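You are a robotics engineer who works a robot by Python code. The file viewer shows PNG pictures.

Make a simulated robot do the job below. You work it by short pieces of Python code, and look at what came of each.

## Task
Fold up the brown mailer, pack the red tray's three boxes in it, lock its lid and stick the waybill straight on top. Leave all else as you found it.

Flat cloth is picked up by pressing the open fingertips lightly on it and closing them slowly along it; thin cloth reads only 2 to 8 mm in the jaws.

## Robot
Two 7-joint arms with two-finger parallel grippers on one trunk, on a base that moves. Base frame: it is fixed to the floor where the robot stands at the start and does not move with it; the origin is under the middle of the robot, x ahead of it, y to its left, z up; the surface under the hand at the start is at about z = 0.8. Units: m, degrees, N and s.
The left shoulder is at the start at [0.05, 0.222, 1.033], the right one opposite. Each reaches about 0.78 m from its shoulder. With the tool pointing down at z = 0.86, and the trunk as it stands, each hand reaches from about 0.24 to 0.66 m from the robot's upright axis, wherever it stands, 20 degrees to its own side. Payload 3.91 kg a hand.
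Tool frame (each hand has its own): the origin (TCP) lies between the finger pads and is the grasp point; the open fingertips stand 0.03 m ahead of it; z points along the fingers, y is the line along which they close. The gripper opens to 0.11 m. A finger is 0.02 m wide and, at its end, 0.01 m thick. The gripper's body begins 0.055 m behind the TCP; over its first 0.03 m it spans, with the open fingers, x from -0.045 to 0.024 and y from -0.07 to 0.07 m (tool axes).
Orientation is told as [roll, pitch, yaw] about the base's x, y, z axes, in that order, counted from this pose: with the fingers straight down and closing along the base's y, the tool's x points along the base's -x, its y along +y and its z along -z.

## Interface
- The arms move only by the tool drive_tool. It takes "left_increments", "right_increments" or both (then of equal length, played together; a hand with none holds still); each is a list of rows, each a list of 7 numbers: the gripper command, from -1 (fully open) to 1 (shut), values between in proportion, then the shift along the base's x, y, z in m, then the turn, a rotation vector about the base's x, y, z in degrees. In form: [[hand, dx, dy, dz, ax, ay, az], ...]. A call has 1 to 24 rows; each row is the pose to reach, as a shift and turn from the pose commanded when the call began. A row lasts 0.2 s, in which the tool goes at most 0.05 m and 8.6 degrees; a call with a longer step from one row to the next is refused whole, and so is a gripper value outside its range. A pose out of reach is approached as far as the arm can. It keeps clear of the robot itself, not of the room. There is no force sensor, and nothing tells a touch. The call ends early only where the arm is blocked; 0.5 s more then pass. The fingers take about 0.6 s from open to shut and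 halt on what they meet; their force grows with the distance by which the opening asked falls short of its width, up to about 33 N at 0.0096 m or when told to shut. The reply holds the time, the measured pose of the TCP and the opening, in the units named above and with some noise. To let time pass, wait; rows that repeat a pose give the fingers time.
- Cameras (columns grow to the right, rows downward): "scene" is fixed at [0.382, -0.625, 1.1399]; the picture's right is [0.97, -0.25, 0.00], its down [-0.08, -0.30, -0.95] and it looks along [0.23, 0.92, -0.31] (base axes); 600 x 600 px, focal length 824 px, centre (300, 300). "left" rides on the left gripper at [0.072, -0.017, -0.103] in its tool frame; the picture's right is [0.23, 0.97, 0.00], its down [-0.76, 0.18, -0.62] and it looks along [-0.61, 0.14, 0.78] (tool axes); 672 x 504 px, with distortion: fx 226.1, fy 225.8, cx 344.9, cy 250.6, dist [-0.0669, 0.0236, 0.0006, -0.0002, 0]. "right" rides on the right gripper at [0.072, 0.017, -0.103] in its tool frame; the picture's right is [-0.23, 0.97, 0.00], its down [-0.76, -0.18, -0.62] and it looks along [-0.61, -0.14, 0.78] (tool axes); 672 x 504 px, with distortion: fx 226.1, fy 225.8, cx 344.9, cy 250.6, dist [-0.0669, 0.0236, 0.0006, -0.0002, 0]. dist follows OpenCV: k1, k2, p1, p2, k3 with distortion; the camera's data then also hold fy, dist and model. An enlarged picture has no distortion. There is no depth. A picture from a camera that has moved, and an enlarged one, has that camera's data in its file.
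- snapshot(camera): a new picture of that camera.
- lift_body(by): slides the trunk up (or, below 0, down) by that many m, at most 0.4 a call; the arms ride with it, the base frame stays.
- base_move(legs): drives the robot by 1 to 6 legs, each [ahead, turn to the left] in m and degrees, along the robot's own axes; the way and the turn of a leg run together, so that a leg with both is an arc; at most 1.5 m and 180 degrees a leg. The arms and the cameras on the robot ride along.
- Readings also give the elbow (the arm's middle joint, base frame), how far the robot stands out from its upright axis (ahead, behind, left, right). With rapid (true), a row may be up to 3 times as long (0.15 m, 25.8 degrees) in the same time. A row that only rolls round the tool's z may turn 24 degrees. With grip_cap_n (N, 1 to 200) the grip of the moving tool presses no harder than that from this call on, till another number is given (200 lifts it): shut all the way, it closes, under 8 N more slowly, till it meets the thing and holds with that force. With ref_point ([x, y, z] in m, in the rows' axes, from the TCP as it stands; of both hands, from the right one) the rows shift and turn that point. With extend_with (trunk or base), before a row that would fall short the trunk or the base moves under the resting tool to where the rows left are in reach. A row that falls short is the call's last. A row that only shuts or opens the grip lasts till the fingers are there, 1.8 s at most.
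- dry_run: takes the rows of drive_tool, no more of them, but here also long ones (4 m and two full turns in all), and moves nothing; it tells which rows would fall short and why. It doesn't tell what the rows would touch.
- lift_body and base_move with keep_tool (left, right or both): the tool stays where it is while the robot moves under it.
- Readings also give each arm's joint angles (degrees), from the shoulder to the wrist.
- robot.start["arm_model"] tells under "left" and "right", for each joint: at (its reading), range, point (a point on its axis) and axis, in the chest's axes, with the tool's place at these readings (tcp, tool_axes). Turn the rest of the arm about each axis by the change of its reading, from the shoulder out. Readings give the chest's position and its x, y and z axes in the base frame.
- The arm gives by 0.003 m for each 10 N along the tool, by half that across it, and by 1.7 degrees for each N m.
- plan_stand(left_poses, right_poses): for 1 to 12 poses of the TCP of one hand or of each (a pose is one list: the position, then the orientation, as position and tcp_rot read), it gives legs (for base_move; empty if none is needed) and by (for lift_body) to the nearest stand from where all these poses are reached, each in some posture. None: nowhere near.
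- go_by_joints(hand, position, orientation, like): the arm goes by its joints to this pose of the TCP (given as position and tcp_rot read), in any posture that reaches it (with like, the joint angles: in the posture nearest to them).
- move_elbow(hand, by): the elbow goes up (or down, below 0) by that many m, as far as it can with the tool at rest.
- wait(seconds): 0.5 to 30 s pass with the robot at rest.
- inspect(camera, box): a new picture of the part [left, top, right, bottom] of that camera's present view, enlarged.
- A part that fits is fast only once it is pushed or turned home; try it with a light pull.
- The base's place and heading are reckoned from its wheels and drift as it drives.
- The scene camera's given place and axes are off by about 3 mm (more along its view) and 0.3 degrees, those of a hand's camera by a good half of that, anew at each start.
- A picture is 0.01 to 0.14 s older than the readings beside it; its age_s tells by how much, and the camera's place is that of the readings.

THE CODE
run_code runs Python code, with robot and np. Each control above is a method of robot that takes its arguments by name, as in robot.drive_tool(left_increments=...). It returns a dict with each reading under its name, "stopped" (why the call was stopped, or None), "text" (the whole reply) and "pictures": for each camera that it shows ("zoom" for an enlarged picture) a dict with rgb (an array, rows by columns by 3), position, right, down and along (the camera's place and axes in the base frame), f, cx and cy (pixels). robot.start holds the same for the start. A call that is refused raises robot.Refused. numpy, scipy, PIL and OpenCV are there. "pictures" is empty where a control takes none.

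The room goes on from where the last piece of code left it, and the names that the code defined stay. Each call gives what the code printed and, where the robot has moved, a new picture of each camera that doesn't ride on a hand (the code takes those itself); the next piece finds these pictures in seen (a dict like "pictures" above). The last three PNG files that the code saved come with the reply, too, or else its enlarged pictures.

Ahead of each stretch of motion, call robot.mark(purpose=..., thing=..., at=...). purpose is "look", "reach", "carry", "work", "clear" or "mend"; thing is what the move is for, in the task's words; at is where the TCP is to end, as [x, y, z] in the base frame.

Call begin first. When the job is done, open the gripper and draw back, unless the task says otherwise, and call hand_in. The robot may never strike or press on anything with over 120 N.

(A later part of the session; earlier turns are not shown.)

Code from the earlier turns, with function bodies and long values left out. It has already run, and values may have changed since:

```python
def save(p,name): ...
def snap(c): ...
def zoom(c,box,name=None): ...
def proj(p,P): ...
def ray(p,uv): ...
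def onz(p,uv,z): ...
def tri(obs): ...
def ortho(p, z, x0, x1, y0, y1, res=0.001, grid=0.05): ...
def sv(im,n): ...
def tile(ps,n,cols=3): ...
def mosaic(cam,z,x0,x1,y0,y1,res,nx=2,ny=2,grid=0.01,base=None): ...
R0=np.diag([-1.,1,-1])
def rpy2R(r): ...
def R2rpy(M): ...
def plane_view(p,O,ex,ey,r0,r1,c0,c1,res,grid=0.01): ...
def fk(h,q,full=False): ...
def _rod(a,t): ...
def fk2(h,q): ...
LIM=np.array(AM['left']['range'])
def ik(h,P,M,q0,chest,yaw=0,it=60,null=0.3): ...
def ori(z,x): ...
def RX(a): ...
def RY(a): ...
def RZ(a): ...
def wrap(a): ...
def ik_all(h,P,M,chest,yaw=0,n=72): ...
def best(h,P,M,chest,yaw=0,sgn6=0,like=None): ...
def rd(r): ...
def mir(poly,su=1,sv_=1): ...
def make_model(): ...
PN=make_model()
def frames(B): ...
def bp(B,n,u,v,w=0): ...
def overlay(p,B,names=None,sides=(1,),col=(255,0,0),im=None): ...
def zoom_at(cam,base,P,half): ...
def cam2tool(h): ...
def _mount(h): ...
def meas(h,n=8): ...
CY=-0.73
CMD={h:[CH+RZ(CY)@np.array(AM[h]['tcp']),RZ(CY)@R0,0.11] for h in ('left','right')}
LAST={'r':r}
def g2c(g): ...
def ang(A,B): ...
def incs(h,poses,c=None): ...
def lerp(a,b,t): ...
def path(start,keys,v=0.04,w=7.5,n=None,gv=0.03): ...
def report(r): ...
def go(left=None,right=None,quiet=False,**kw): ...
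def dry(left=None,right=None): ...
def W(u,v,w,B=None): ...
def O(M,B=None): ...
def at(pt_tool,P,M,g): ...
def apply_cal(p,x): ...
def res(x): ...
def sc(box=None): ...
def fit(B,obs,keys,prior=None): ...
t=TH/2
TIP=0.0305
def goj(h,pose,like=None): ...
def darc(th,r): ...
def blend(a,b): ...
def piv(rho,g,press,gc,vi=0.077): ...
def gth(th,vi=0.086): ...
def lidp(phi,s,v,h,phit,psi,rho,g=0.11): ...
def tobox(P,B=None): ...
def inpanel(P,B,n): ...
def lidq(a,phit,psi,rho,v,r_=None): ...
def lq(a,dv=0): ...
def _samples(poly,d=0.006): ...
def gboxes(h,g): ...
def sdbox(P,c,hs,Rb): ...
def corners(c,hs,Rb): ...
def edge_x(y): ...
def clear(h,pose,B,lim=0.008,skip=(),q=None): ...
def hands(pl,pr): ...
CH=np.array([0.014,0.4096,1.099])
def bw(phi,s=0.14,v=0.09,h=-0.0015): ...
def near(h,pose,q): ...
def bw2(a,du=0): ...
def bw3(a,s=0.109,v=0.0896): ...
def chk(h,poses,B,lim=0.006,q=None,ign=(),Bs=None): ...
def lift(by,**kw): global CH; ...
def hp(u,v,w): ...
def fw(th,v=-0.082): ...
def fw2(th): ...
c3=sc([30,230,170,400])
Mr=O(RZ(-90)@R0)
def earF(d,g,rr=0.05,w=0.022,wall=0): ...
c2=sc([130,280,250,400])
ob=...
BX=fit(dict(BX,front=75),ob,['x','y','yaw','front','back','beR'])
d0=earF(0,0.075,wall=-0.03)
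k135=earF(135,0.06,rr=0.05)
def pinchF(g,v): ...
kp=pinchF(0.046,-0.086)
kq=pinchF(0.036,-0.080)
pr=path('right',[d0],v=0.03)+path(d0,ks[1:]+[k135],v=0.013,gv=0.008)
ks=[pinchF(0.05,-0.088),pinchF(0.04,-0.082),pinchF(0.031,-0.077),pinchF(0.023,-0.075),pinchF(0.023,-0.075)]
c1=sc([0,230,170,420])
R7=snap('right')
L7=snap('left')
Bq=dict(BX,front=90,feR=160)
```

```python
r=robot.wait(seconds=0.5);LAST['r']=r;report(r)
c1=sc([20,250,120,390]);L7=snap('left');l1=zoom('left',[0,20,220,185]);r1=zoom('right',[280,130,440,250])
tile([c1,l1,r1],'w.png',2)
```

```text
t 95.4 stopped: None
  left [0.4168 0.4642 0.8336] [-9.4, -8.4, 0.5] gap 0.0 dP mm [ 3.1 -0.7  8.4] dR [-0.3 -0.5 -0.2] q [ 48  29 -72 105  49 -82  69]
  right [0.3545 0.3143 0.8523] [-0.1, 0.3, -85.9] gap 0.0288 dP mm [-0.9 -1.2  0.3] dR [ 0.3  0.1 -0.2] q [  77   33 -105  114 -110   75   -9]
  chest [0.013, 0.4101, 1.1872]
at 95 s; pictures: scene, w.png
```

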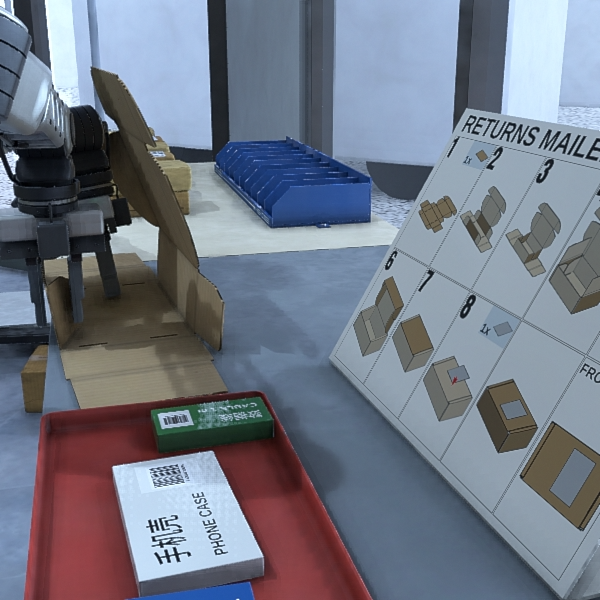

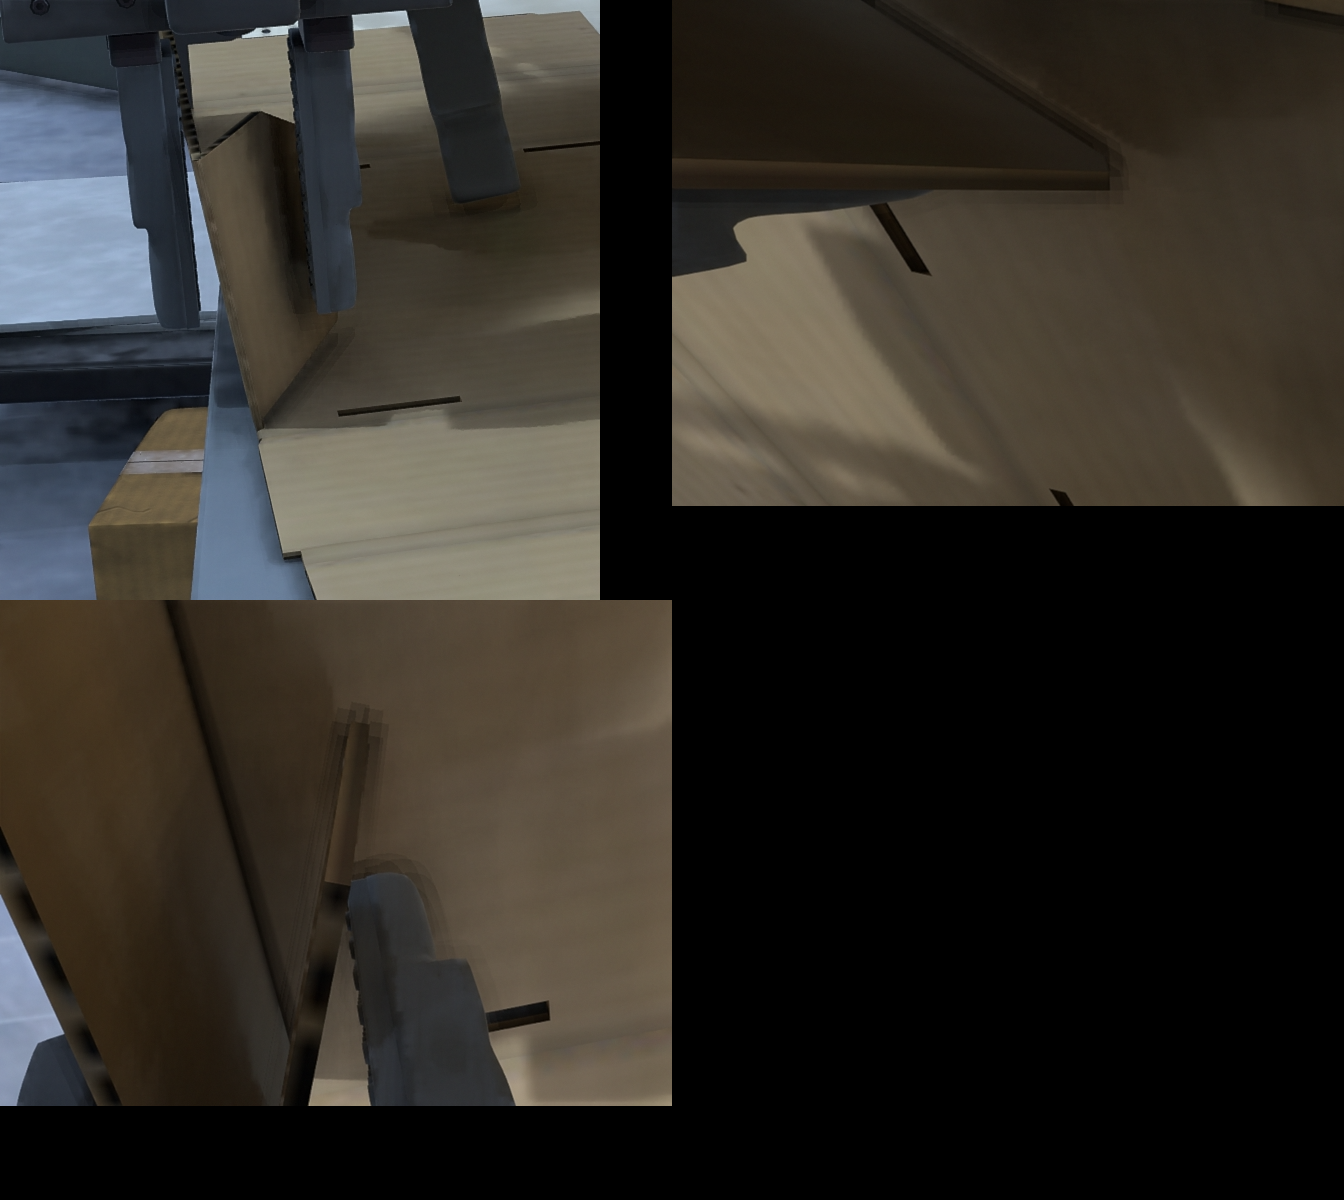

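```python
r=robot.wait(seconds=0.5);print(r['right_finger_gap'])
r1=zoom('right',[280,130,440,250]);c0=sc([20,250,120,390])
o1=earF(118,0.085,rr=0.05);o1=(o1[0]+[0,0,0.012],o1[1],o1[2])
o2=earF(100,0.085,rr=0.055);o2=(o2[0]+[0,0,0.045],o2[1],o2[2])
o3=earF(85,0.085,rr=0.058);o3=(o3[0]+[0,0,0.085],o3[1],o3[2])
o4=at([0,0,TIP],W(-0.04,-0.23,0.11),O(RX(15)@RZ(-70)@R0),0.05)
pr=path('right',[o1,o2,o3,o4],v=0.025,gv=0.03);chk('right',pr[-4:],dict(BX,front=70,feR=85))
robot.mark(purpose='clear',thing='brown mailer',at=o4[0].tolist())
r=go(right=pr,grip_cap_n=200)
c1=sc([0,230,170,420]);R7=snap('right');Bq=dict(BX,front=70,feR=85)
tile([c0,r1,overlay(c1,Bq),overlay(R7,Bq)],'w.png',2)
```

```text
0.0233
right 3 [  95.   67. -109.  113.  -82.   66.  -72.] []
NOTE ["right joints allow a turn about the tool's z of: [240.0, -100.0]"]
t 98.4 stopped: None
  left [0.4168 0.4642 0.8336] [-9.4, -8.4, 0.5] gap 0.0 dP mm [ 3.1 -0.7  8.4] dR [-0.3 -0.5 -0.2] q [ 47  29 -72 104  49 -82  69]
  right [0.3959 0.1532 0.9398] [5.3, 14.1, -65.1] gap 0.0504 dP mm [-1.  -2.2  0.8] dR [ 0.  -0.  -0.2] q [ 84  68 -96 113 -85  70 -72]
  chest [0.0136, 0.4102, 1.1914]
at 98 s; pictures: scene, w.png
```

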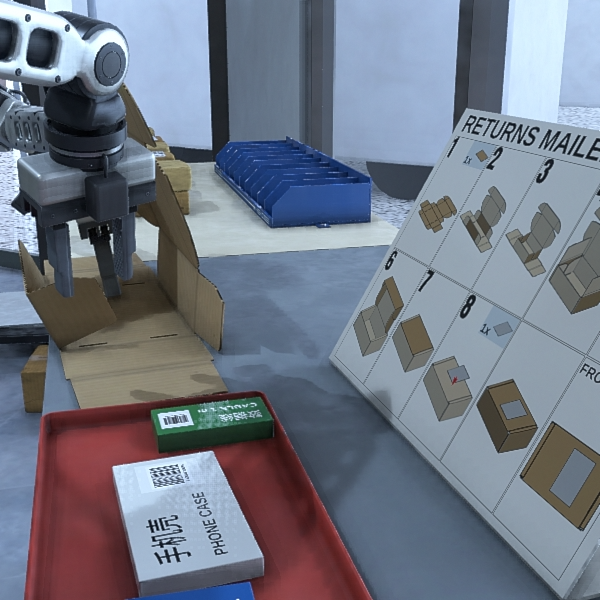

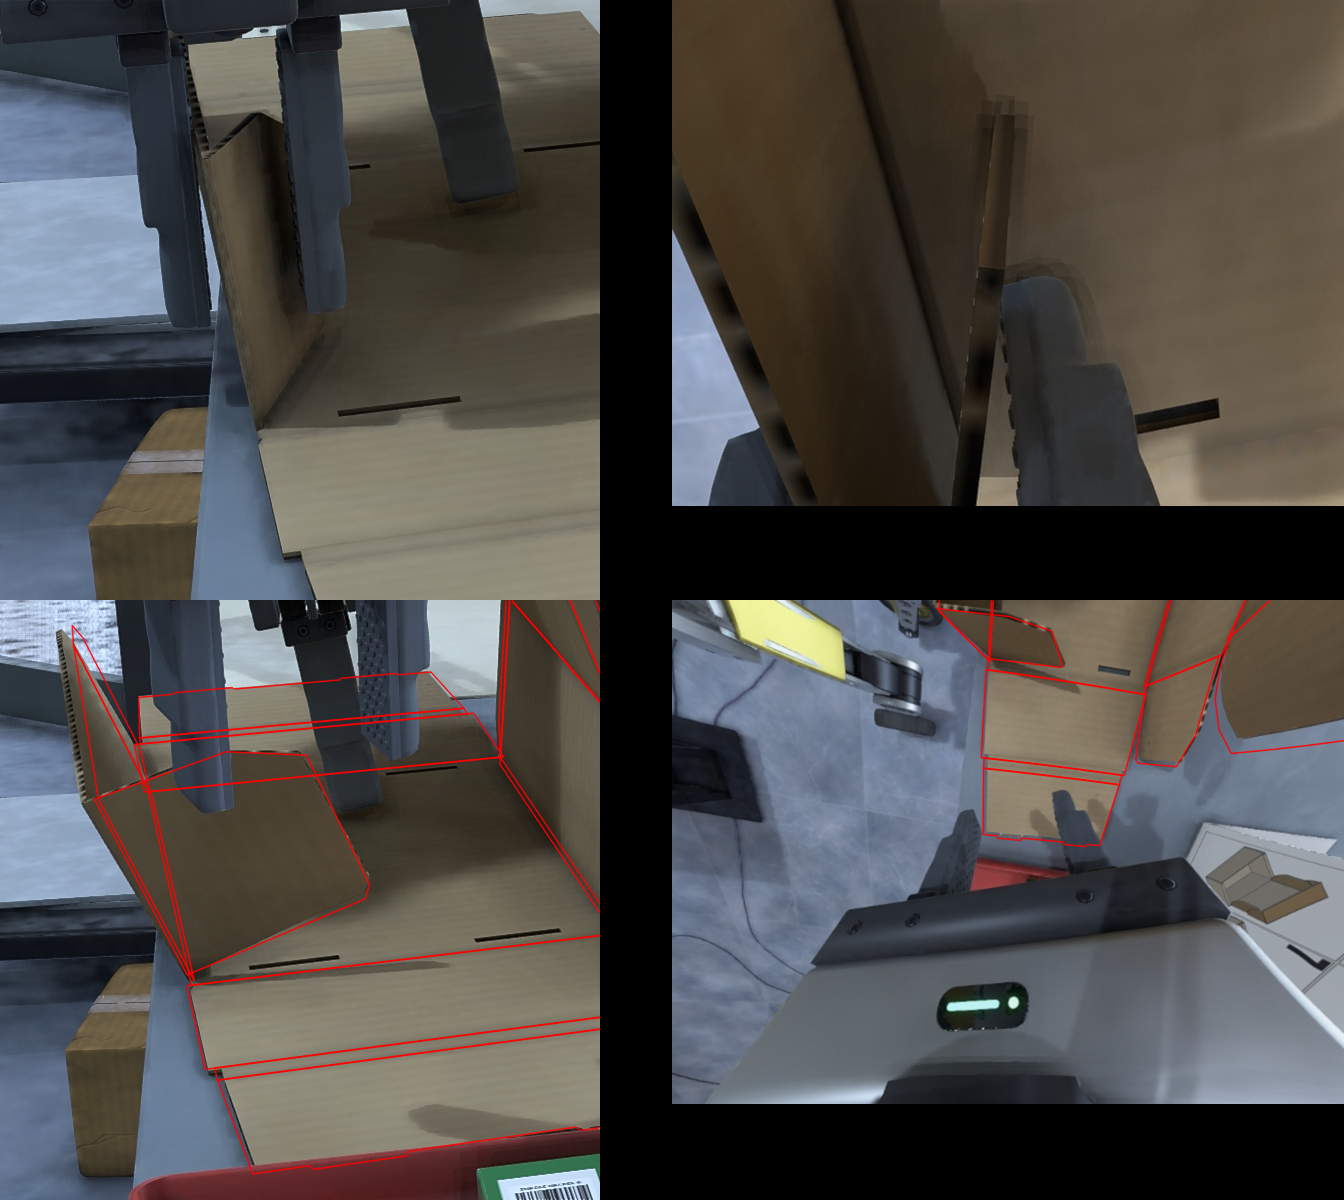

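```python
import inspect as _ins
print(BX)
for h in CMD: print(h, np.round(CMD[h][0],4), np.round(R2rpy(CMD[h][1]),1), CMD[h][2])
pS=snap('scene'); pL=snap('left'); pR=snap('right')
tile([pS['rgb'],pL['rgb'],pR['rgb']],'w.png',2)
```

```text
{'x': np.float64(0.41845196794158557), 'y': np.float64(0.3956227699247591), 'yaw': np.float64(4.418403353065468), 'zt': 0.7995, 'back': np.float64(83.59082120818704), 'lid': 25.5, 'dustL': 25, 'beL': -10, 'beR': np.float64(-9.214075144813325), 'front': np.float64(70.19541663444527)}
left [0.4137 0.4649 0.8252] [-9.1 -7.9  0.7] 0.0
right [0.3969 0.1554 0.939 ] [  5.2  14.1 -64.9] 0.05
at 98 s; pictures: w.png
```

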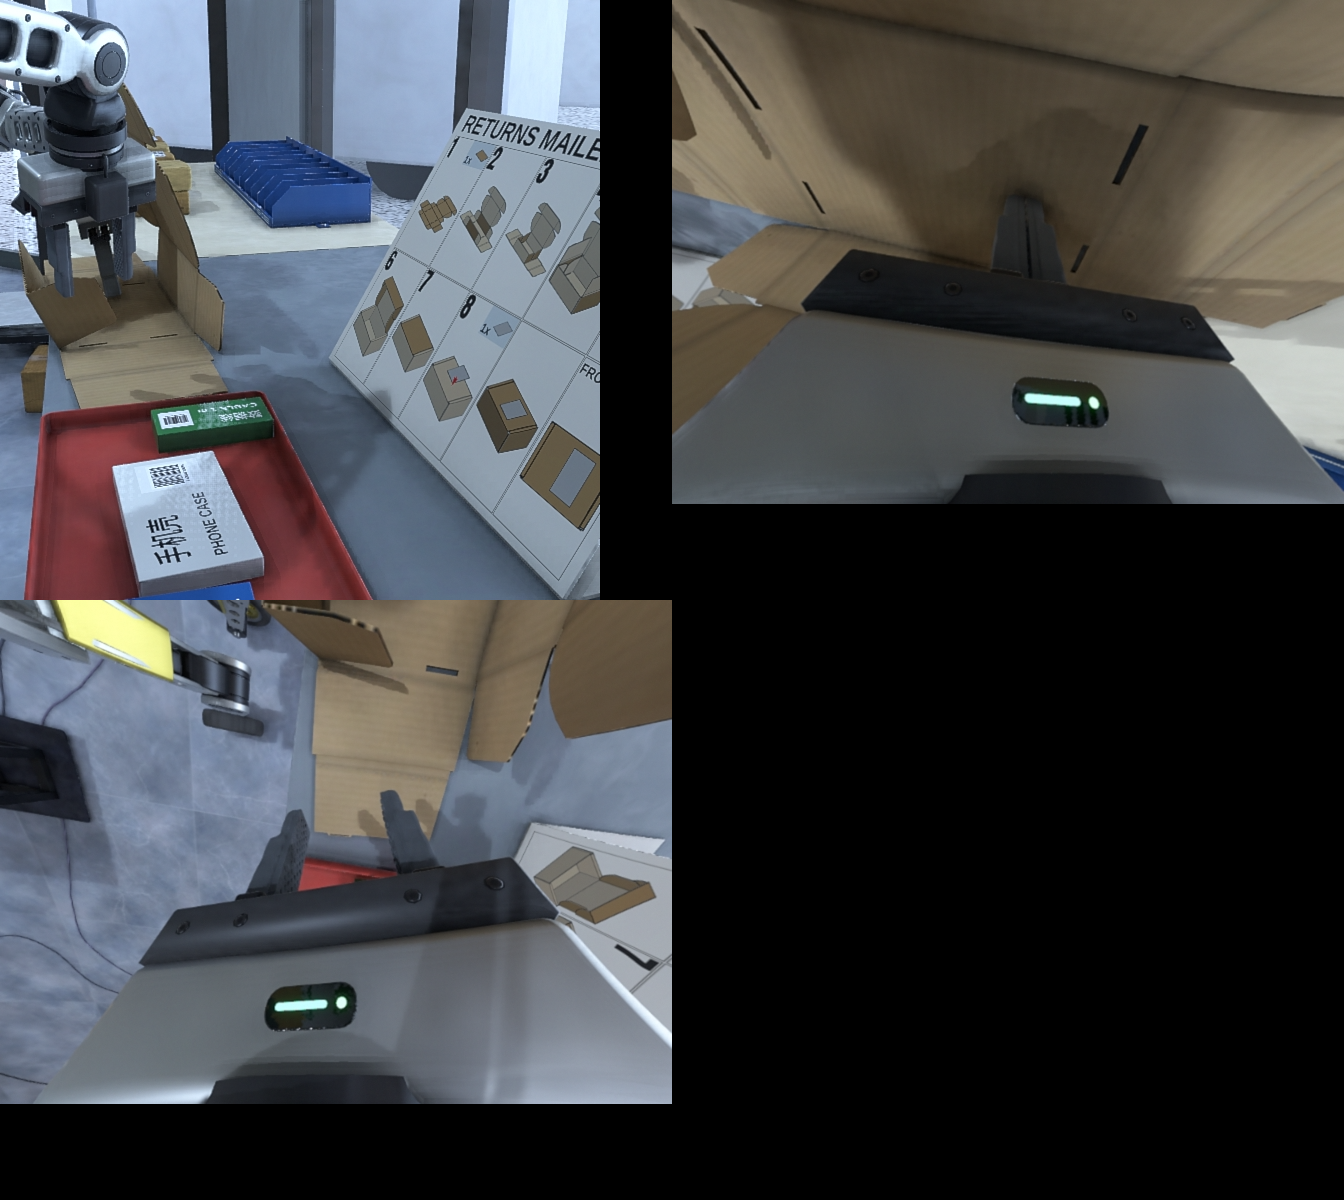

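```python
print(LIM)
print({k:(np.round(v[0],3),np.round(v[1],3)) for k,v in gboxes('left',0.02).items()})
BX['feR']=85
def lidpose(B,s,vt,g,up=1,tilt=0,off=0):
    Fm=frames(B);Rl,tl=Fm['lid']
    P=Rl@np.array([0.156+s,vt,off])+tl
    z=Rl@np.array([np.sin(np.radians(tilt)),-np.cos(np.radians(tilt)),0]);x=up*Rl[:,0]
    return at([0,0,TIP],P,ori(z,x),g)
print(PN['lid']['pt'],PN['back']['pt'],PN['flap']['pt'])
for up in (1,-1):
  for tilt in (-15,0,15):
    for bk,ld in ((91,31),(88,-12),(88,-40)):
        B=dict(BX,back=bk,lid=ld,dustL=0)
        p_=lidpose(B,0.045,0.095,0.003,up,tilt)
        print(up,tilt,bk,ld,[best('left',p_[0],p_[1],CH,CY,s6) for s6 in (-1,1)],[c for c in clear('left',p_,B,0.004) if not c[0].startswith('f')])
```

```text
[[ -66.  170.]
 [ -23.  147.]
 [-147.  147.]
 [   2.  144.]
 [-164.  164.]
 [-115.  115.]
 [-172.  172.]]
{'f+tip': (array([0.   , 0.015, 0.018]), array([0.01 , 0.005, 0.012])), 'f+mid': (array([ 0.   ,  0.017, -0.018]), array([0.012, 0.007, 0.022])), 'f+root': (array([ 0.   ,  0.019, -0.048]), array([0.013, 0.009, 0.008])), 'f-tip': (array([ 0.   , -0.015,  0.018]), array([0.01 , 0.005, 0.012])), 'f-mid': (array([ 0.   , -0.017, -0.018]), array([0.012, 0.007, 0.022])), 'f-root': (array([ 0.   , -0.019, -0.048]), array([0.013, 0.009, 0.008])), 'body': (array([ 0.  ,  0.  , -0.08]), array([0.024, 0.062, 0.025])), 'aux': (array([-0.033,  0.   , -0.082]), array([0.012, 0.018, 0.018])), 'neck': (array([ 0.   ,  0.   , -0.135]), array([0.034, 0.034, 0.03 ])), 'wrist': (array([ 0.  ,  0.  , -0.19]), array([0.042, 0.042, 0.038])), 'cam': (array([ 0.081, -0.019, -0.114]), array([0.017, 0.017, 0.017])), 'brk': (array([ 0.05 , -0.01 , -0.125]), array([0.025, 0.01 , 0.012]))}
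[0.156 0.    0.   ] [0.078 0.    0.   ] [0.314 0.    0.   ]
1 -15 91 31 [(array([ 21.,  46., -37.,  96., 125., -48.,  65.]), 39, array([0.16, 0.84, 0.99])), (array([  21.,   46.,  -37.,   96.,  -55.,   48., -115.]), 57, array([0.16, 0.84, 0.99]))] [('body', 'dustL', -8), ('cam', 'lockL', 3)]
1 -15 88 -12 [(array([ 39.,  40., -46.,  75., 129., -66., 106.]), 35, array([0.23, 0.81, 1.01])), (array([  79.,   45., -115.,   75.,    6.,   54., -107.]), 32, array([0.29, 0.83, 1.14]))] [('body', 'dustL', -8), ('cam', 'lockL', 3)]
1 -15 88 -40 [(array([ 45.,  31., -47.,  55., 131., -80., 126.]), 33, array([0.27, 0.77, 1.01])), (array([ 63.,  37., -88.,  55., -15.,  72., -69.]), 43, array([0.29, 0.79, 1.07]))] [('body', 'dustL', -8), ('cam', 'lockL', 3)]
1 0 91 31 [(array([ 20.,  34., -28.,  80., 130., -68.,  53.]), 34, array([0.17, 0.79, 0.96])), (array([  33.,   45.,  -56.,   80.,  -24.,   59., -142.]), 30, array([0.2 , 0.83, 1.01]))] [('body', 'dustL', -1)]
1 0 88 -12 [(array([ 28.,  31., -31.,  70., 132., -71.,  98.]), 32, array([0.21, 0.78, 0.97])), (array([  59.,   45.,  -93.,   70.,    6.,   61., -111.]), 54, array([0.26, 0.82, 1.07]))] [('body', 'dustL', -1)]
1 0 88 -40 [(array([ 33.,  29., -34.,  61., 133., -74., 122.]), 31, array([0.23, 0.76, 0.97])), (array([ 56.,  40., -87.,  61.,   0.,  65., -80.]), 50, array([0.27, 0.81, 1.06]))] [('body', 'dustL', -1)]
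1 15 91 31 [(array([ 25.,  23., -24.,  60., 134., -88.,  44.]), 27, array([0.2 , 0.74, 0.95])), (array([  29.,   30.,  -39.,   60.,  -33.,   83., -142.]), 30, array([0.21, 0.77, 0.96]))] [('aux', 'beL', -7)]
1 15 88 -12 [(array([ 23.,  21., -19.,  62., 134., -79.,  90.]), 30, array([0.19, 0.73, 0.94])), (array([  53.,   39.,  -92.,   62.,   20.,   71., -122.]), 44, array([0.26, 0.8 , 1.04]))] [('aux', 'beL', -5)]
1 15 88 -40 [(array([ 21.,  21., -18.,  64., 132., -71., 119.]), 32, array([0.19, 0.73, 0.94])), (array([ 52.,  41., -92.,  64.,  22.,  63., -97.]), 52, array([0.26, 0.81, 1.04]))] [('body', 'beL', -1), ('aux', 'beL', -2)]
-1 -15 91 31 [(array([  21.,   46.,  -37.,   96.,  125.,  -48., -115.]), 39, array([0.16, 0.84, 0.99])), (array([ 21.,  46., -37.,  96., -55.,  48.,  65.]), 67, array([0.16, 0.84, 0.99]))] [('body', 'dustL', -8), ('aux', 'dustL', -5)]
-1 -15 88 -12 [(array([ 39.,  40., -46.,  75., 129., -66., -74.]), 35, array([0.23, 0.81, 1.01])), (array([  79.,   45., -115.,   75.,    6.,   54.,   73.]), 32, array([0.29, 0.83, 1.14]))] [('body', 'dustL', -8), ('aux', 'dustL', -5)]
-1 -15 88 -40 [(array([ 45.,  31., -47.,  55., 131., -80., -54.]), 33, array([0.27, 0.77, 1.01])), (array([ 63.,  37., -88.,  55., -15.,  72., 111.]), 43, array([0.29, 0.79, 1.07]))] [('body', 'dustL', -8), ('aux', 'dustL', -5)]
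-1 0 91 31 [(array([  20.,   34.,  -28.,   80.,  130.,  -68., -127.]), 34, array([0.17, 0.79, 0.96])), (array([ 33.,  45., -56.,  80., -24.,  59.,  38.]), 56, array([0.2 , 0.83, 1.01]))] [('body', 'dustL', -1)]
-1 0 88 -12 [(array([ 28.,  31., -31.,  70., 132., -71., -82.]), 32, array([0.21, 0.78, 0.97])), (array([ 59.,  45., -93.,  70.,   6.,  61.,  69.]), 54, array([0.26, 0.82, 1.07]))] [('body', 'dustL', -1)]
-1 0 88 -40 [(array([ 33.,  29., -34.,  61., 133., -74., -58.]), 31, array([0.23, 0.76, 0.97])), (array([ 56.,  40., -87.,  61.,   0.,  65., 100.]), 50, array([0.27, 0.81, 1.06]))] [('body', 'dustL', -1)]
-1 15 91 31 [(array([  25.,   23.,  -24.,   60.,  134.,  -88., -136.]), 27, array([0.2 , 0.74, 0.95])), (array([ 53.,  39., -92.,  60.,  10.,  79.,  16.]), 36, array([0.26, 0.8 , 1.04]))] [('cam', 'beL', 2), ('cam', 'outL', 0), ('cam', 'topL', 4), ('cam', 'table', -18)]
-1 15 88 -12 [(array([ 23.,  21., -19.,  62., 134., -79., -90.]), 30, array([0.19, 0.73, 0.94])), (array([ 53.,  39., -92.,  62.,  20.,  71.,  58.]), 44, array([0.26, 0.8 , 1.04]))] [('cam', 'outL', -3), ('cam', 'topL', -9), ('cam', 'inL', -9), ('cam', 'table', -13)]
-1 15 88 -40 [(array([ 21.,  21., -18.,  64., 132., -71., -61.]), 32, array([0.19, 0.73, 0.94])), (array([ 52.,  41., -92.,  64.,  22.,  63.,  83.]), 52, array([0.26, 0.81, 1.04]))] [('body', 'beL', -1)]
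at 98 s; pictures: none, as the robot has not moved
```

```python
Bf=dict(BX,back=91,lid=31)
def tp(u,v,w,z,x,g): return at([0,0,TIP],W(u,v,w),O(ori(z,x)),g)
pre=lidpose(Bf,0.045,0.19,0.085,1,3)
K=[tp(-0.012,0.068,0.025,(0.33,-0.2,-0.92),(-1,0,0),0.0),
   tp(-0.02,0.11,0.07,(0.4,-0.55,-0.72),(-1,0,0),0.02),
   tp(-0.015,0.17,0.105,(0.25,-0.9,-0.35),(-0.9,0,0.4),0.06),
   lidpose(Bf,0.045,0.195,0.085,1,3,off=0.03),
   pre]
pl=path('left',K)
print(len(pl))
chk('left',pl,Bf,0.008)
dry(left=pl)
```

```text
19
left 0 [ 44.  32. -72. 113.  41. -82.  77.] [('f+tip', 'base', 4), ('f+tip', 'table', 7), ('f-tip', 'base', 6), ('neck', 'dustL', 2), ('wrist', 'lid', 2), ('wrist', 'flap', -13), ('wrist', 'dustL', -7), ('wrist', 'lockL', -12), ('fore', 'lid', 10), ('fore', 'flap', -2), ('fore', 'dustL', 14), ('fore', 'lockL', -1)]
left 1 [ 43.  35. -73. 120.  33. -82.  84.] [('wrist', 'flap', 6), ('fore', 'flap', 19), ('fore', 'lockL', 19)]
left 3 [ 37.  49. -68. 129.  35. -63.  86.] [('aux', 'dustL', 8)]
left 4 [ 31.  56. -63. 131.  36. -53.  85.] [('aux', 'dustL', 5)]
left 5 [ 26.  61. -58. 131.  42. -44.  82.] [('aux', 'dustL', 0)]
left 6 [ 22.  64. -53. 129.  54. -37.  76.] [('body', 'dustL', 6)]
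left 7 [ 18.  67. -48. 126.  69. -31.  67.] [('body', 'dustL', -1)]
left 9 [ 10.  70. -41. 121. 107. -27.  39.] [('f-mid', 'dustL', 3)]
left 10 [  0.  67. -29. 117. 120. -32.  30.] [('f-tip', 'dustL', 1), ('f-mid', 'dustL', -1)]
left 11 [ -4.  64. -22. 113. 127. -38.  26.] [('f-tip', 'dustL', -5), ('f-mid', 'dustL', 6)]
left 12 [ -2.  60. -22. 107. 130. -47.  28.] [('f-tip', 'dustL', -5)]
left 13 [  1.  56. -21. 101. 132. -55.  31.] [('f-tip', 'dustL', 3)]
left 18 [ 22.  44. -31.  69. 145. -81.  43.] []
dry 19 every row is in reach
at 98 s; pictures: scene
```

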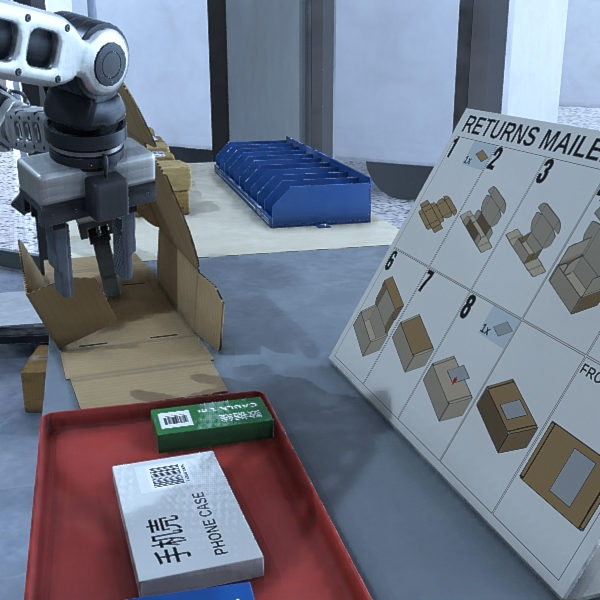

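```python
K=[tp(-0.016,0.068,0.022,(0.36,-0.2,-0.9),(-1,0,0),0.0),
   tp(-0.035,0.12,0.05,(0.35,-0.5,-0.78),(-1,0,0),0.01),
   tp(-0.03,0.185,0.085,(0.2,-0.8,-0.5),(-0.9,0,0.3),0.04),
   lidpose(Bf,0.045,0.205,0.085,1,-5,off=0.025),
   pre]
pl=path('left',K)
print(len(pl))
chk('left',pl,Bf,0.008)
print([hands(p_,CMD['right']) for p_ in pl[::4]])
dry(left=pl)
```

```text
18
left 0 [ 44.  32. -73. 113.  40. -82.  77.] [('f+tip', 'base', 1), ('f+tip', 'table', 4), ('f-tip', 'base', 4), ('f-tip', 'table', 5), ('neck', 'dustL', 4), ('wrist', 'lid', 5), ('wrist', 'flap', -10), ('wrist', 'dustL', -5), ('wrist', 'lockL', -10), ('fore', 'lid', 11), ('fore', 'flap', 1), ('fore', 'dustL', 15), ('fore', 'lockL', 2)]
left 6 [ 25.  70. -58. 127.  66. -33.  67.] [('body', 'dustL', 8)]
left 11 [  9.  68. -35. 106. 134. -46.  26.] [('f-tip', 'dustL', 8)]
left 12 [  9.  64. -32. 101. 135. -53.  29.] [('f-tip', 'dustL', 7)]
left 17 [ 21.  41. -26.  69. 141. -83.  46.] []
[(np.float64(0.229), 'right', 'cam', 'body'), (np.float64(0.307), 'left', 'body', 'cam'), (np.float64(0.366), 'right', 'cam', 'f-tip'), (np.float64(0.379), 'left', 'f-tip', 'cam'), (np.float64(0.406), 'left', 'f-tip', 'cam')]
dry 18 every row is in reach
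at 98 s; pictures: scene
```

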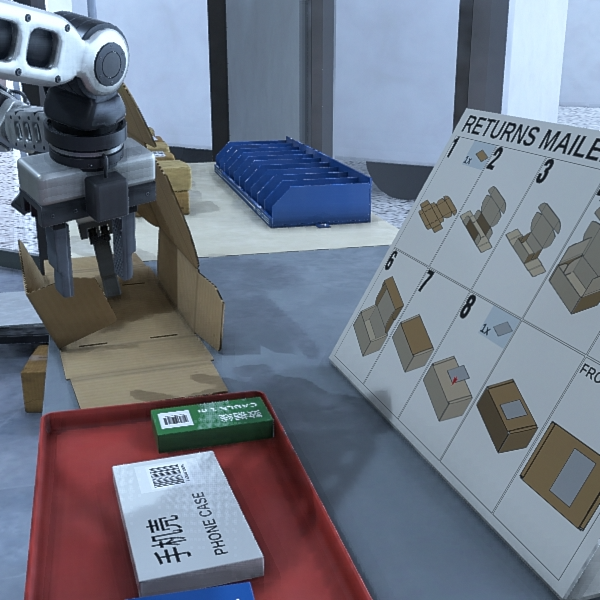

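```python
for ld in (25,31,40): print(ld,clear('right',CMD['right'],dict(Bf,lid=ld),0.02,q=np.array(LAST['r']['right_joint angles'])))
```

```text
25 [('cam', 'lockR', 15)]
31 [('cam', 'lockR', 0)]
40 [('cam', 'lockR', 13)]
at 98 s; pictures: none, as the robot has not moved
```

```python
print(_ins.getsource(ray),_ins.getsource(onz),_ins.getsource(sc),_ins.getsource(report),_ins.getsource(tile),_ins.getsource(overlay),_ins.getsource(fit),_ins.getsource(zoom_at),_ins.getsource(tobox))
p=sc()
b0=onz(p,(330,360),0.7995);b1=onz(p,(563,595),0.7995);print(b0,b1)
d=ray(p,(468,108));print(d)
```

```text
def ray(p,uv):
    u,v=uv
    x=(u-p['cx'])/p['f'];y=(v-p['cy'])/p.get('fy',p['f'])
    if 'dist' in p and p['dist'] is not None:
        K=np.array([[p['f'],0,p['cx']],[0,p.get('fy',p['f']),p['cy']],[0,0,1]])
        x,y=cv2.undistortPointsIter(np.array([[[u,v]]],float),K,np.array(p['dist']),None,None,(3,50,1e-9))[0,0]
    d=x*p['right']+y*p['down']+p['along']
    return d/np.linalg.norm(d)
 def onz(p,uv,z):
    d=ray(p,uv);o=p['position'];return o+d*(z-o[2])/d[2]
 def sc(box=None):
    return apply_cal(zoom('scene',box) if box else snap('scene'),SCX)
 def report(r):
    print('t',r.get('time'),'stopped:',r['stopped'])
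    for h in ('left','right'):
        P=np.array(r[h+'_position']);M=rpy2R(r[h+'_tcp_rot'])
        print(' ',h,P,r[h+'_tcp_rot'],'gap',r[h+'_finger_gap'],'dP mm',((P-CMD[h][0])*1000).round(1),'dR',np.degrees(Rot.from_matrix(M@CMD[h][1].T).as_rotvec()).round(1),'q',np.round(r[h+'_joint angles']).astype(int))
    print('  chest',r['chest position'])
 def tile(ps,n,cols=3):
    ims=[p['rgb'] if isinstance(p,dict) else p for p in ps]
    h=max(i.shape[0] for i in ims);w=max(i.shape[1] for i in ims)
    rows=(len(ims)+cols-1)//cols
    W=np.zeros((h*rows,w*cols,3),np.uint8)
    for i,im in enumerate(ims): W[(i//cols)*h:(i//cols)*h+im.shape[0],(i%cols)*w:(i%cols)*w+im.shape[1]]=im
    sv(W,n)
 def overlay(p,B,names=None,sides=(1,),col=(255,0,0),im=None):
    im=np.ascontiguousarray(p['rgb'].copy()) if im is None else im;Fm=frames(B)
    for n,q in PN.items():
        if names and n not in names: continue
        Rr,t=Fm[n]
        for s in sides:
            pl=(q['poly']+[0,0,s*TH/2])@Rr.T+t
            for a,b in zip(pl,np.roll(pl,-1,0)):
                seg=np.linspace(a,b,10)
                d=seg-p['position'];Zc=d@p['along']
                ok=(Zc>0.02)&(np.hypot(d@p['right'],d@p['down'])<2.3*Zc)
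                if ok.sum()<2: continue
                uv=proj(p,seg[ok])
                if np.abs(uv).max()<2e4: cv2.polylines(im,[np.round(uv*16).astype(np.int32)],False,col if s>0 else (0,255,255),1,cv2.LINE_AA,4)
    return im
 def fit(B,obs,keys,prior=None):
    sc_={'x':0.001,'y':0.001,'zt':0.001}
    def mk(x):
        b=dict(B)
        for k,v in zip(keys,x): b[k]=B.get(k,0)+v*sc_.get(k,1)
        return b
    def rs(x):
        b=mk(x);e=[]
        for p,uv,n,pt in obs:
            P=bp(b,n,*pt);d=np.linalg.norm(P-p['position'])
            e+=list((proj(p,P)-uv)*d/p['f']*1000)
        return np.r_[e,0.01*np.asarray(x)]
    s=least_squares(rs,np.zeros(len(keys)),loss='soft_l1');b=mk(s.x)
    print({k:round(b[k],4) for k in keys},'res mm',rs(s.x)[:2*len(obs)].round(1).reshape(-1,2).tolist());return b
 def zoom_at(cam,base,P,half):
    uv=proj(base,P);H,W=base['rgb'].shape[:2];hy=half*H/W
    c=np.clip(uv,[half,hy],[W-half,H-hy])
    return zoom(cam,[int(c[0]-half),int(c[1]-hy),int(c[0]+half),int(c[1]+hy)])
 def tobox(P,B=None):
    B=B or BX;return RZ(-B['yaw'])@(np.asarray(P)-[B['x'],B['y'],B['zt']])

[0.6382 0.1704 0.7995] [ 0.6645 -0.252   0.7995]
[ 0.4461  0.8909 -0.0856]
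at 98 s; pictures: none, as the robot has not moved
```

```python
e1=(b0-b1)/np.linalg.norm(b0-b1)
o=p['position'];tt=((b0-o)@e1)/(d@e1);b2=o+tt*d;print(b2)
nb=np.cross(e1,b2-b0);nb/=np.linalg.norm(nb);nb*=-np.sign(nb[0]);print(nb)
def board_clear(h,pose):
    P,M,g=pose;m=9
    for k,(c,hs,Rb) in gboxes(h,g).items():
        cw=corners(np.array(c),np.array(hs),Rb)@M.T+P
        dd=np.maximum((cw-b0)@nb,(cw-b0)@e1).min();m=min(m,dd)
    return round(m,3)
def lowest(h,pose,ymax=0.075):
    P,M,g=pose;m=9
    for k,(c,hs,Rb) in gboxes(h,g).items():
        cw=corners(np.array(c),np.array(hs),Rb)@M.T+P
        if (cw[:,1]<ymax).any(): m=min(m,cw[cw[:,1]<ymax,2].min()-0.7995)
    return round(m,3)
def leanM(lu,lv,yaw):
    # lu,lv: lean of the body toward +u,+v in degrees
    a=np.hypot(lu,lv)
    Q=np.eye(3) if a<1e-9 else _rod(np.array([-lv,lu,0])/a,np.radians(a))
    return O(Q@RZ(yaw)@R0)
def tipsup(M,g,n,which=(1,-1)):
    cs=np.array([[sx*0.0105,s*(g/2+t_),z_] for s in which for sx in (1,-1) for t_ in (0,0.0095) for z_ in (TIP,TIP-0.004)])
    return ((cs-[0,0,TIP])@M.T@n).max()
def earB(B,d,rr,hh,lu,lv,yaw,back=0.0,name='beR'):
    b=dict(B);b[name]=d;Re,te=frames(b)[name];sg=-1 if name[-1]=='R' else 1;su=1 if name[0]=='b' else -1
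    c=Re@np.array([su*(0.078+hh),sg*(0.1155+rr),-0.0015])+te;n=Re[:,2];M=leanM(lu,lv,yaw)
    return at([0,0,TIP],c-n*(tipsup(M,0,n)+back),M,0.0),b
Bh=dict(BX,back=84,lid=-12,dustL=0)
ds=np.arange(-10,166,12.5)
E=[earB(Bh,d,0.048,0.036,np.interp(d,[-10,60,120,165],[0,0,-10,-17]),np.interp(d,[-10,60,120,165],[-52,-50,-30,-22]),-90) for d in ds]
preR=at([0,0,TIP],W(0.125,-0.21,0.05),leanM(0,-52,-90),0.0)
q=chk('right',path('right',[preR]),Bf,0.015)
print(board_clear('right',preR),lowest('right',preR))
chk('right',[e[0] for e in E],Bh,0.006,q=q,Bs=[e[1] for e in E])
print([board_clear('right',e[0]) for e in E])
```

```text
[0.7921 0.1799 1.0683]
[-0.8657 -0.0538  0.4976]
right 0 [ 83.  64. -97. 104. -77.  67. -77.] [('cam', 'lockR', 5)]
right 5 [  68.   31.  -88.   32.  -39.   81. -110.] []
0.054 0.095
right 0 [  65.   37.  -89.   52.  -40.   68. -103.] [('f+tip', 'beR', 5), ('f+mid', 'beR', 3), ('f-tip', 'beR', -3), ('f-mid', 'beR', -7)]
right 1 [  65.   40.  -89.   56.  -41.   66. -101.] [('f-tip', 'beR', -1), ('f-mid', 'beR', -6)]
right 2 [  65.   42.  -89.   60.  -42.   65. -100.] [('f-tip', 'beR', 1), ('f-mid', 'beR', -1)]
right 3 [ 64.  45. -88.  65. -44.  63. -98.] [('f-tip', 'beR', 0), ('f-mid', 'beR', 4)]
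right 4 [ 64.  47. -88.  69. -45.  61. -97.] [('f-tip', 'beR', 1)]
right 5 [ 63.  48. -87.  73. -47.  60. -94.] [('f-tip', 'beR', 1)]
right 6 [ 62.  50. -86.  79. -52.  57. -90.] [('f+tip', 'beR', 4), ('f-tip', 'beR', 1)]
right 7 [ 67.  51. -93.  86. -56.  50. -83.] [('f+tip', 'beR', 2), ('f-tip', 'beR', 2)]
right 8 [  73.   51. -100.   92.  -62.   44.  -75.] [('f+tip', 'beR', 1), ('f-tip', 'beR', 1)]
right 9 [  78.   50. -107.   96.  -69.   39.  -66.] [('f+tip', 'beR', 0), ('f-tip', 'beR', 3)]
right 10 [  84.   48. -113.  100.  -77.   35.  -55.] [('f+tip', 'beR', 1), ('f-tip', 'beR', 4)]
right 11 [  88.   44. -118.  102.  -85.   32.  -45.] [('f+tip', 'beR', 1), ('f-tip', 'beR', 6)]
right 12 [  87.   43. -117.  103.  -94.   33.  -36.] [('f+tip', 'beR', 1)]
right 13 [  86.   40. -115.  103. -101.   35.  -29.] [('f+tip', 'beR', 1)]
right 14 [  85.   38. -114.  102. -107.   37.  -24.] [('f+tip', 'beR', 0), ('body', 'dustR', 5)]
[np.float64(0.067), np.float64(0.077), np.float64(0.086), np.float64(0.096), np.float64(0.105), np.float64(0.115), np.float64(0.125), np.float64(0.137), np.float64(0.146), np.float64(0.154), np.float64(0.158), np.float64(0.156), np.float64(0.152), np.float64(0.15), np.float64(0.151)]
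at 98 s; pictures: none, as the robot has not moved
```

```python
c0=CMD['left']
pl=[tuple(c0)]+[(c0[0]+[0,0,0.014],c0[1],0.0)]
pl+=path(pl[-1],K)
pr=path('right',[at([0,0,TIP],W(0.0,-0.225,0.095),leanM(5,-25,-78),0.03),preR])
print(len(pl),len(pr))
chk('right',pr,Bf,0.012)
robot.mark(purpose='reach',thing="the mailer's lid and right back ear",at=list(map(float,pre[0])))
r=go(left=pl,right=pr,grip_cap_n=200)
pS=sc();pL=snap('left');pR=snap('right')
tile([overlay(pS,Bf),overlay(pL,Bf),overlay(pR,Bf)],'w.png',2)
```

```text
20 6
right 0 [ 83.  64. -97. 104. -77.  69. -75.] [('cam', 'lockR', 5)]
right 5 [  68.   31.  -88.   32.  -39.   81. -110.] []
NOTE ["left joints allow a turn about the tool's z of: [230.0, -140.0]", "right joints allow a turn about the tool's z of: [290.0, -60.0]"]
t 102.9 stopped: None
  left [0.4545 0.6179 0.9167] [-94.9, 58.2, -1.6] gap 0.0858 dP mm [-0.4 -1.7  0.9] dR [-0.1  0.3 -0.3] q [ 25  46 -38  70 150 -79  41]
  right [0.5604 0.1714 0.8677] [-0.2, 52.0, -85.7] gap 0.0001 dP mm [-0.7 -0.5 -0.6] dR [-0.   0.1  0. ] q [  66   32  -82   32  -44   82 -109]
  chest [0.0135, 0.4103, 1.1875]
at 103 s; pictures: scene, w.png
```

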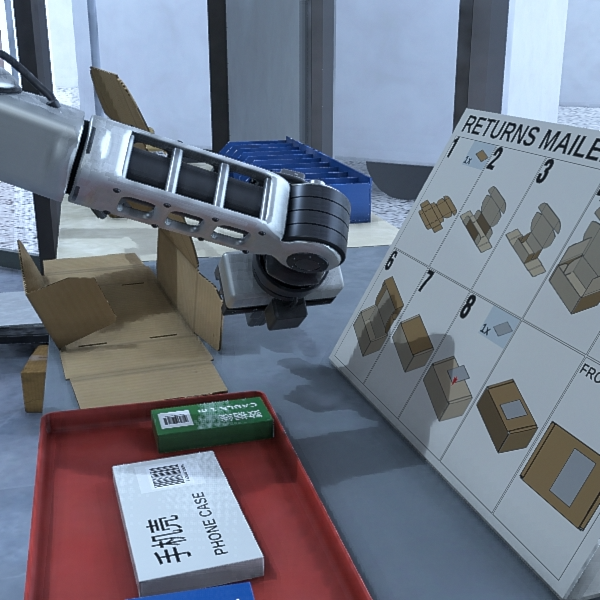

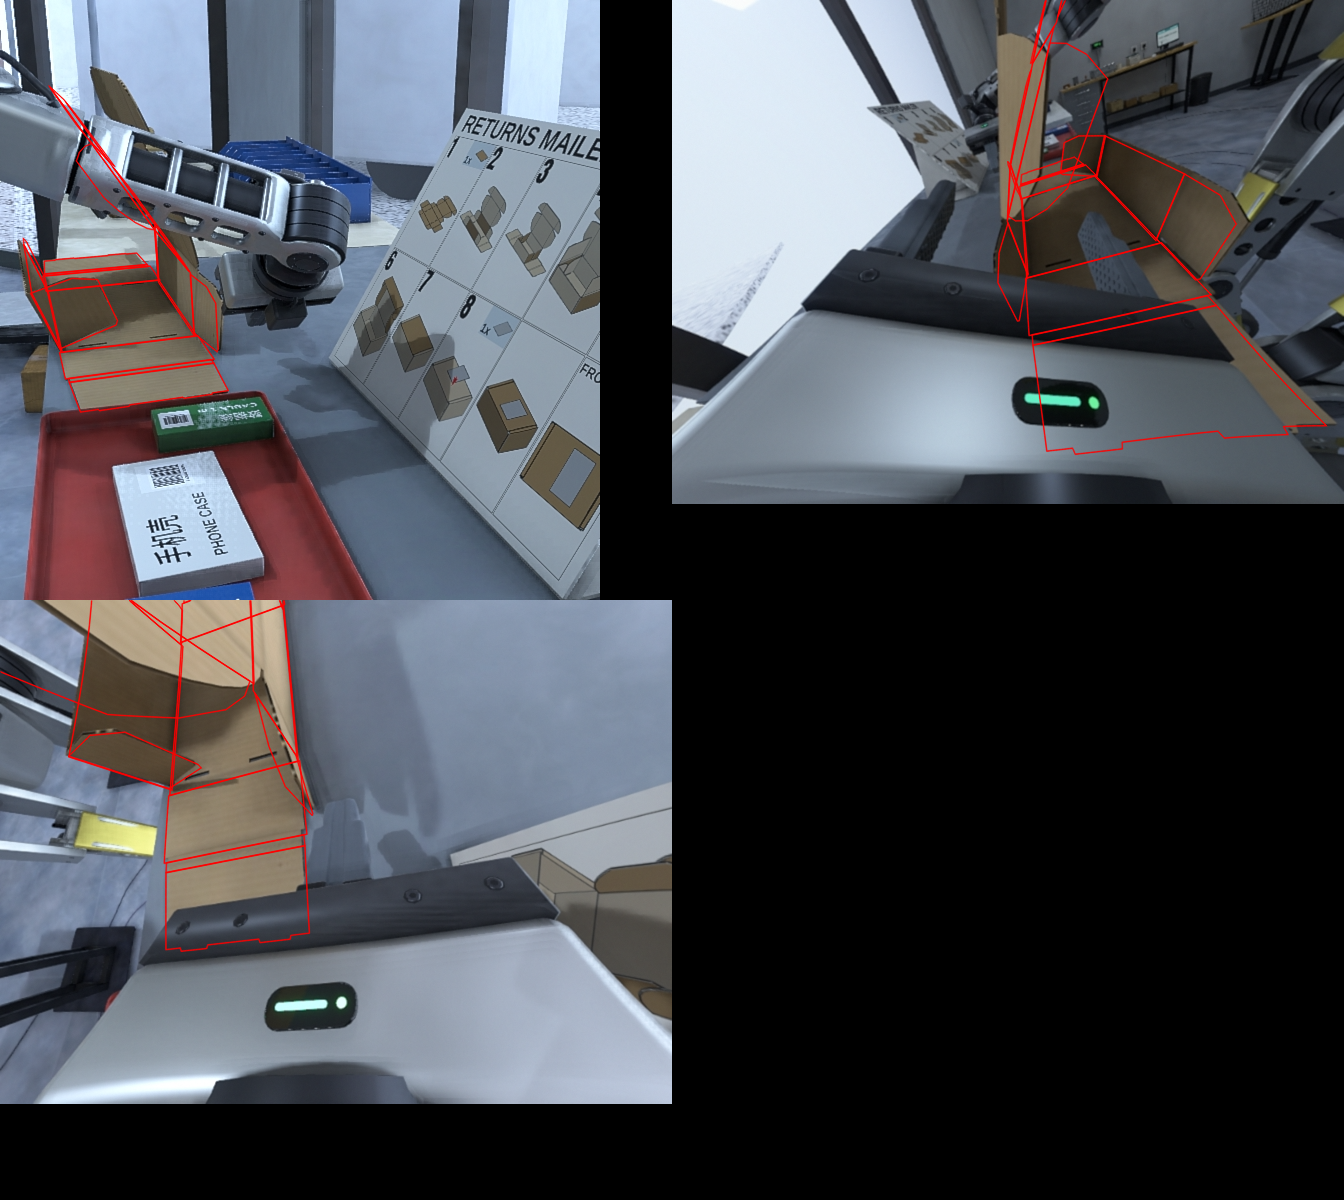

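```python
Bt=dict(BX,back=89,lid=21,dustL=18)
zS=sc([20,50,260,290]);zL=zoom('left',[230,0,500,260]);zR=zoom('right',[60,0,380,260])
print(zS['rgb'].shape,zL['rgb'].shape,zR['rgb'].shape)
tile([overlay(zS,Bt),overlay(zL,Bt),overlay(zR,Bt)],'w.png',2)
```

```text
(600, 600, 3) (506, 672, 3) (506, 672, 3)
at 103 s; pictures: w.png
```

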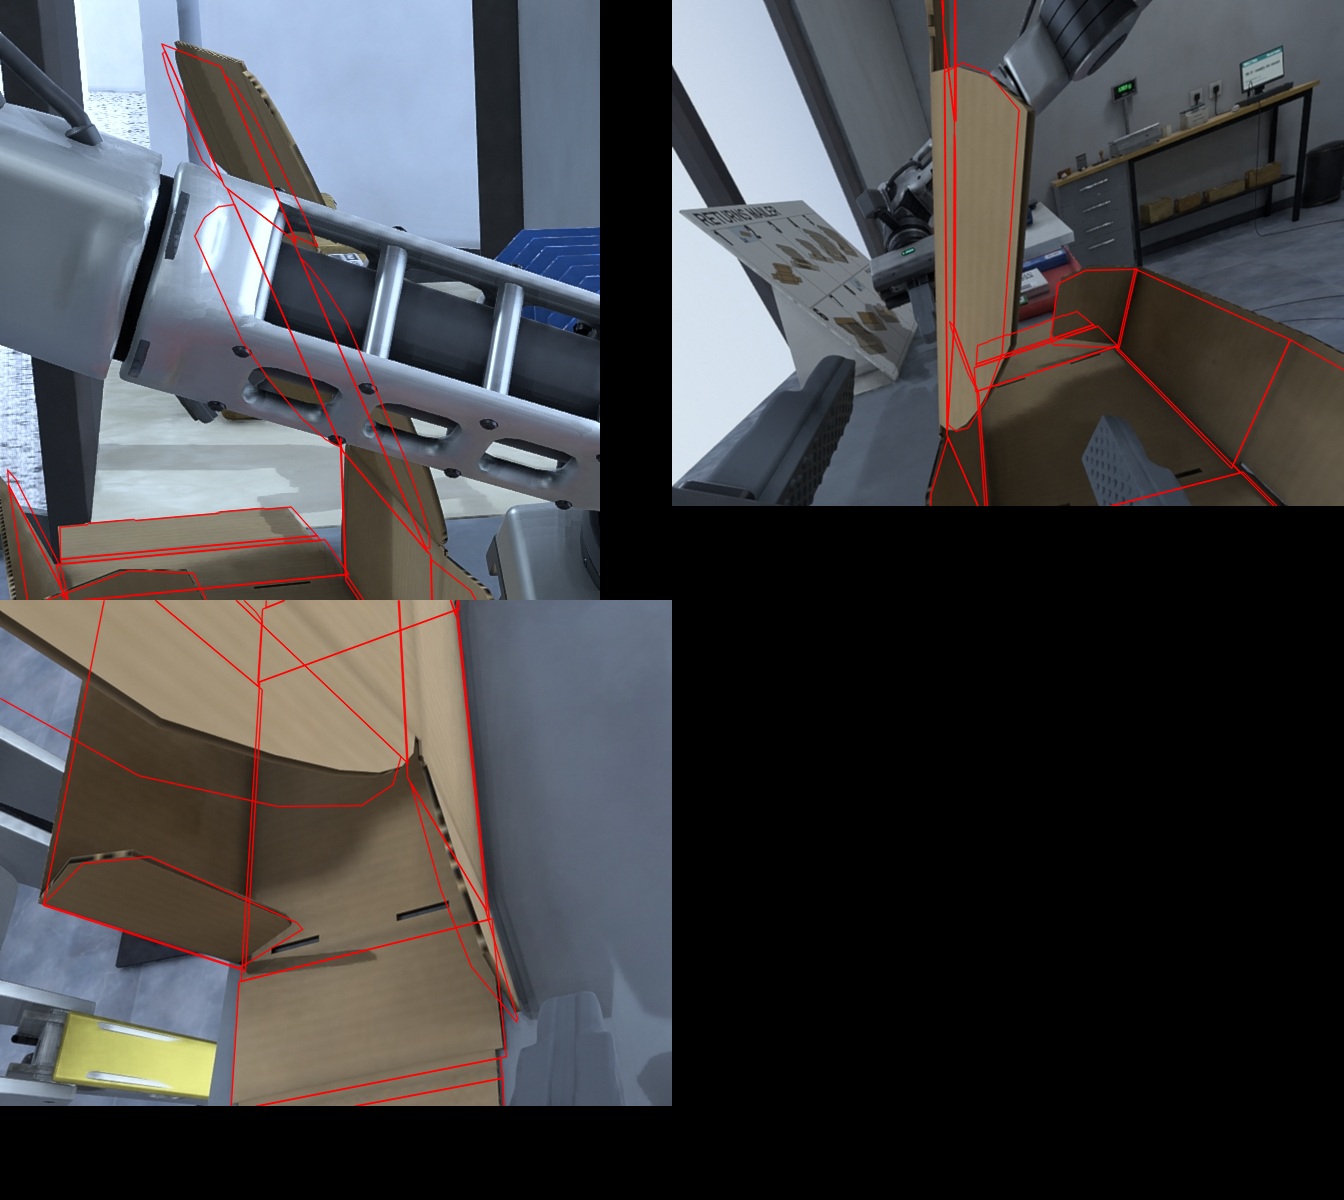

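```python
t=0.0015
obs=[(zR,(162,120),'dustR',(0.222,-0.18,-t)),(zR,(410,160),'dustR',(0.163,-0.125,-t)),(zR,(417,139),'dustR',(0.159,-0.108,-t)),
     (zS,(176,43),'flap',(0.389,-0.119,t)),(zS,(432,548),'back',(0.154,-0.1155,t)),
     (zL,(1028-672,110),'dustL',(0.287,0.18,-t)),(zL,(1012-672,345),'dustL',(0.222,0.18,-t)),(zL,(932-672,72),'dustL',(0.305,0.108,-t)),
     (zR,(150,256),'feR',(-0.139,-0.1875,t)),(zR,(43,303),'feR',(-0.154,-0.1155,-t))]
Bt=fit(Bt,obs,['back','lid','dustL','dustR','flap','feR'])
tile([overlay(zS,Bt),overlay(zL,Bt),overlay(zR,Bt)],'w.png',2)
```

```text
{'back': np.float64(88.2792), 'lid': np.float64(21.4723), 'dustL': np.float64(24.308), 'dustR': np.float64(-9.3295), 'flap': np.float64(18.3841), 'feR': np.float64(85.1509)} res mm [[3.8, 0.2], [-1.8, 5.8], [-4.2, 5.4], [2.1, 27.7], [0.2, 5.1], [0.4, 0.8], [-0.5, 2.7], [0.1, 0.1], [-0.4, -0.1], [-1.1, 4.8]]
at 103 s; pictures: w.png
```

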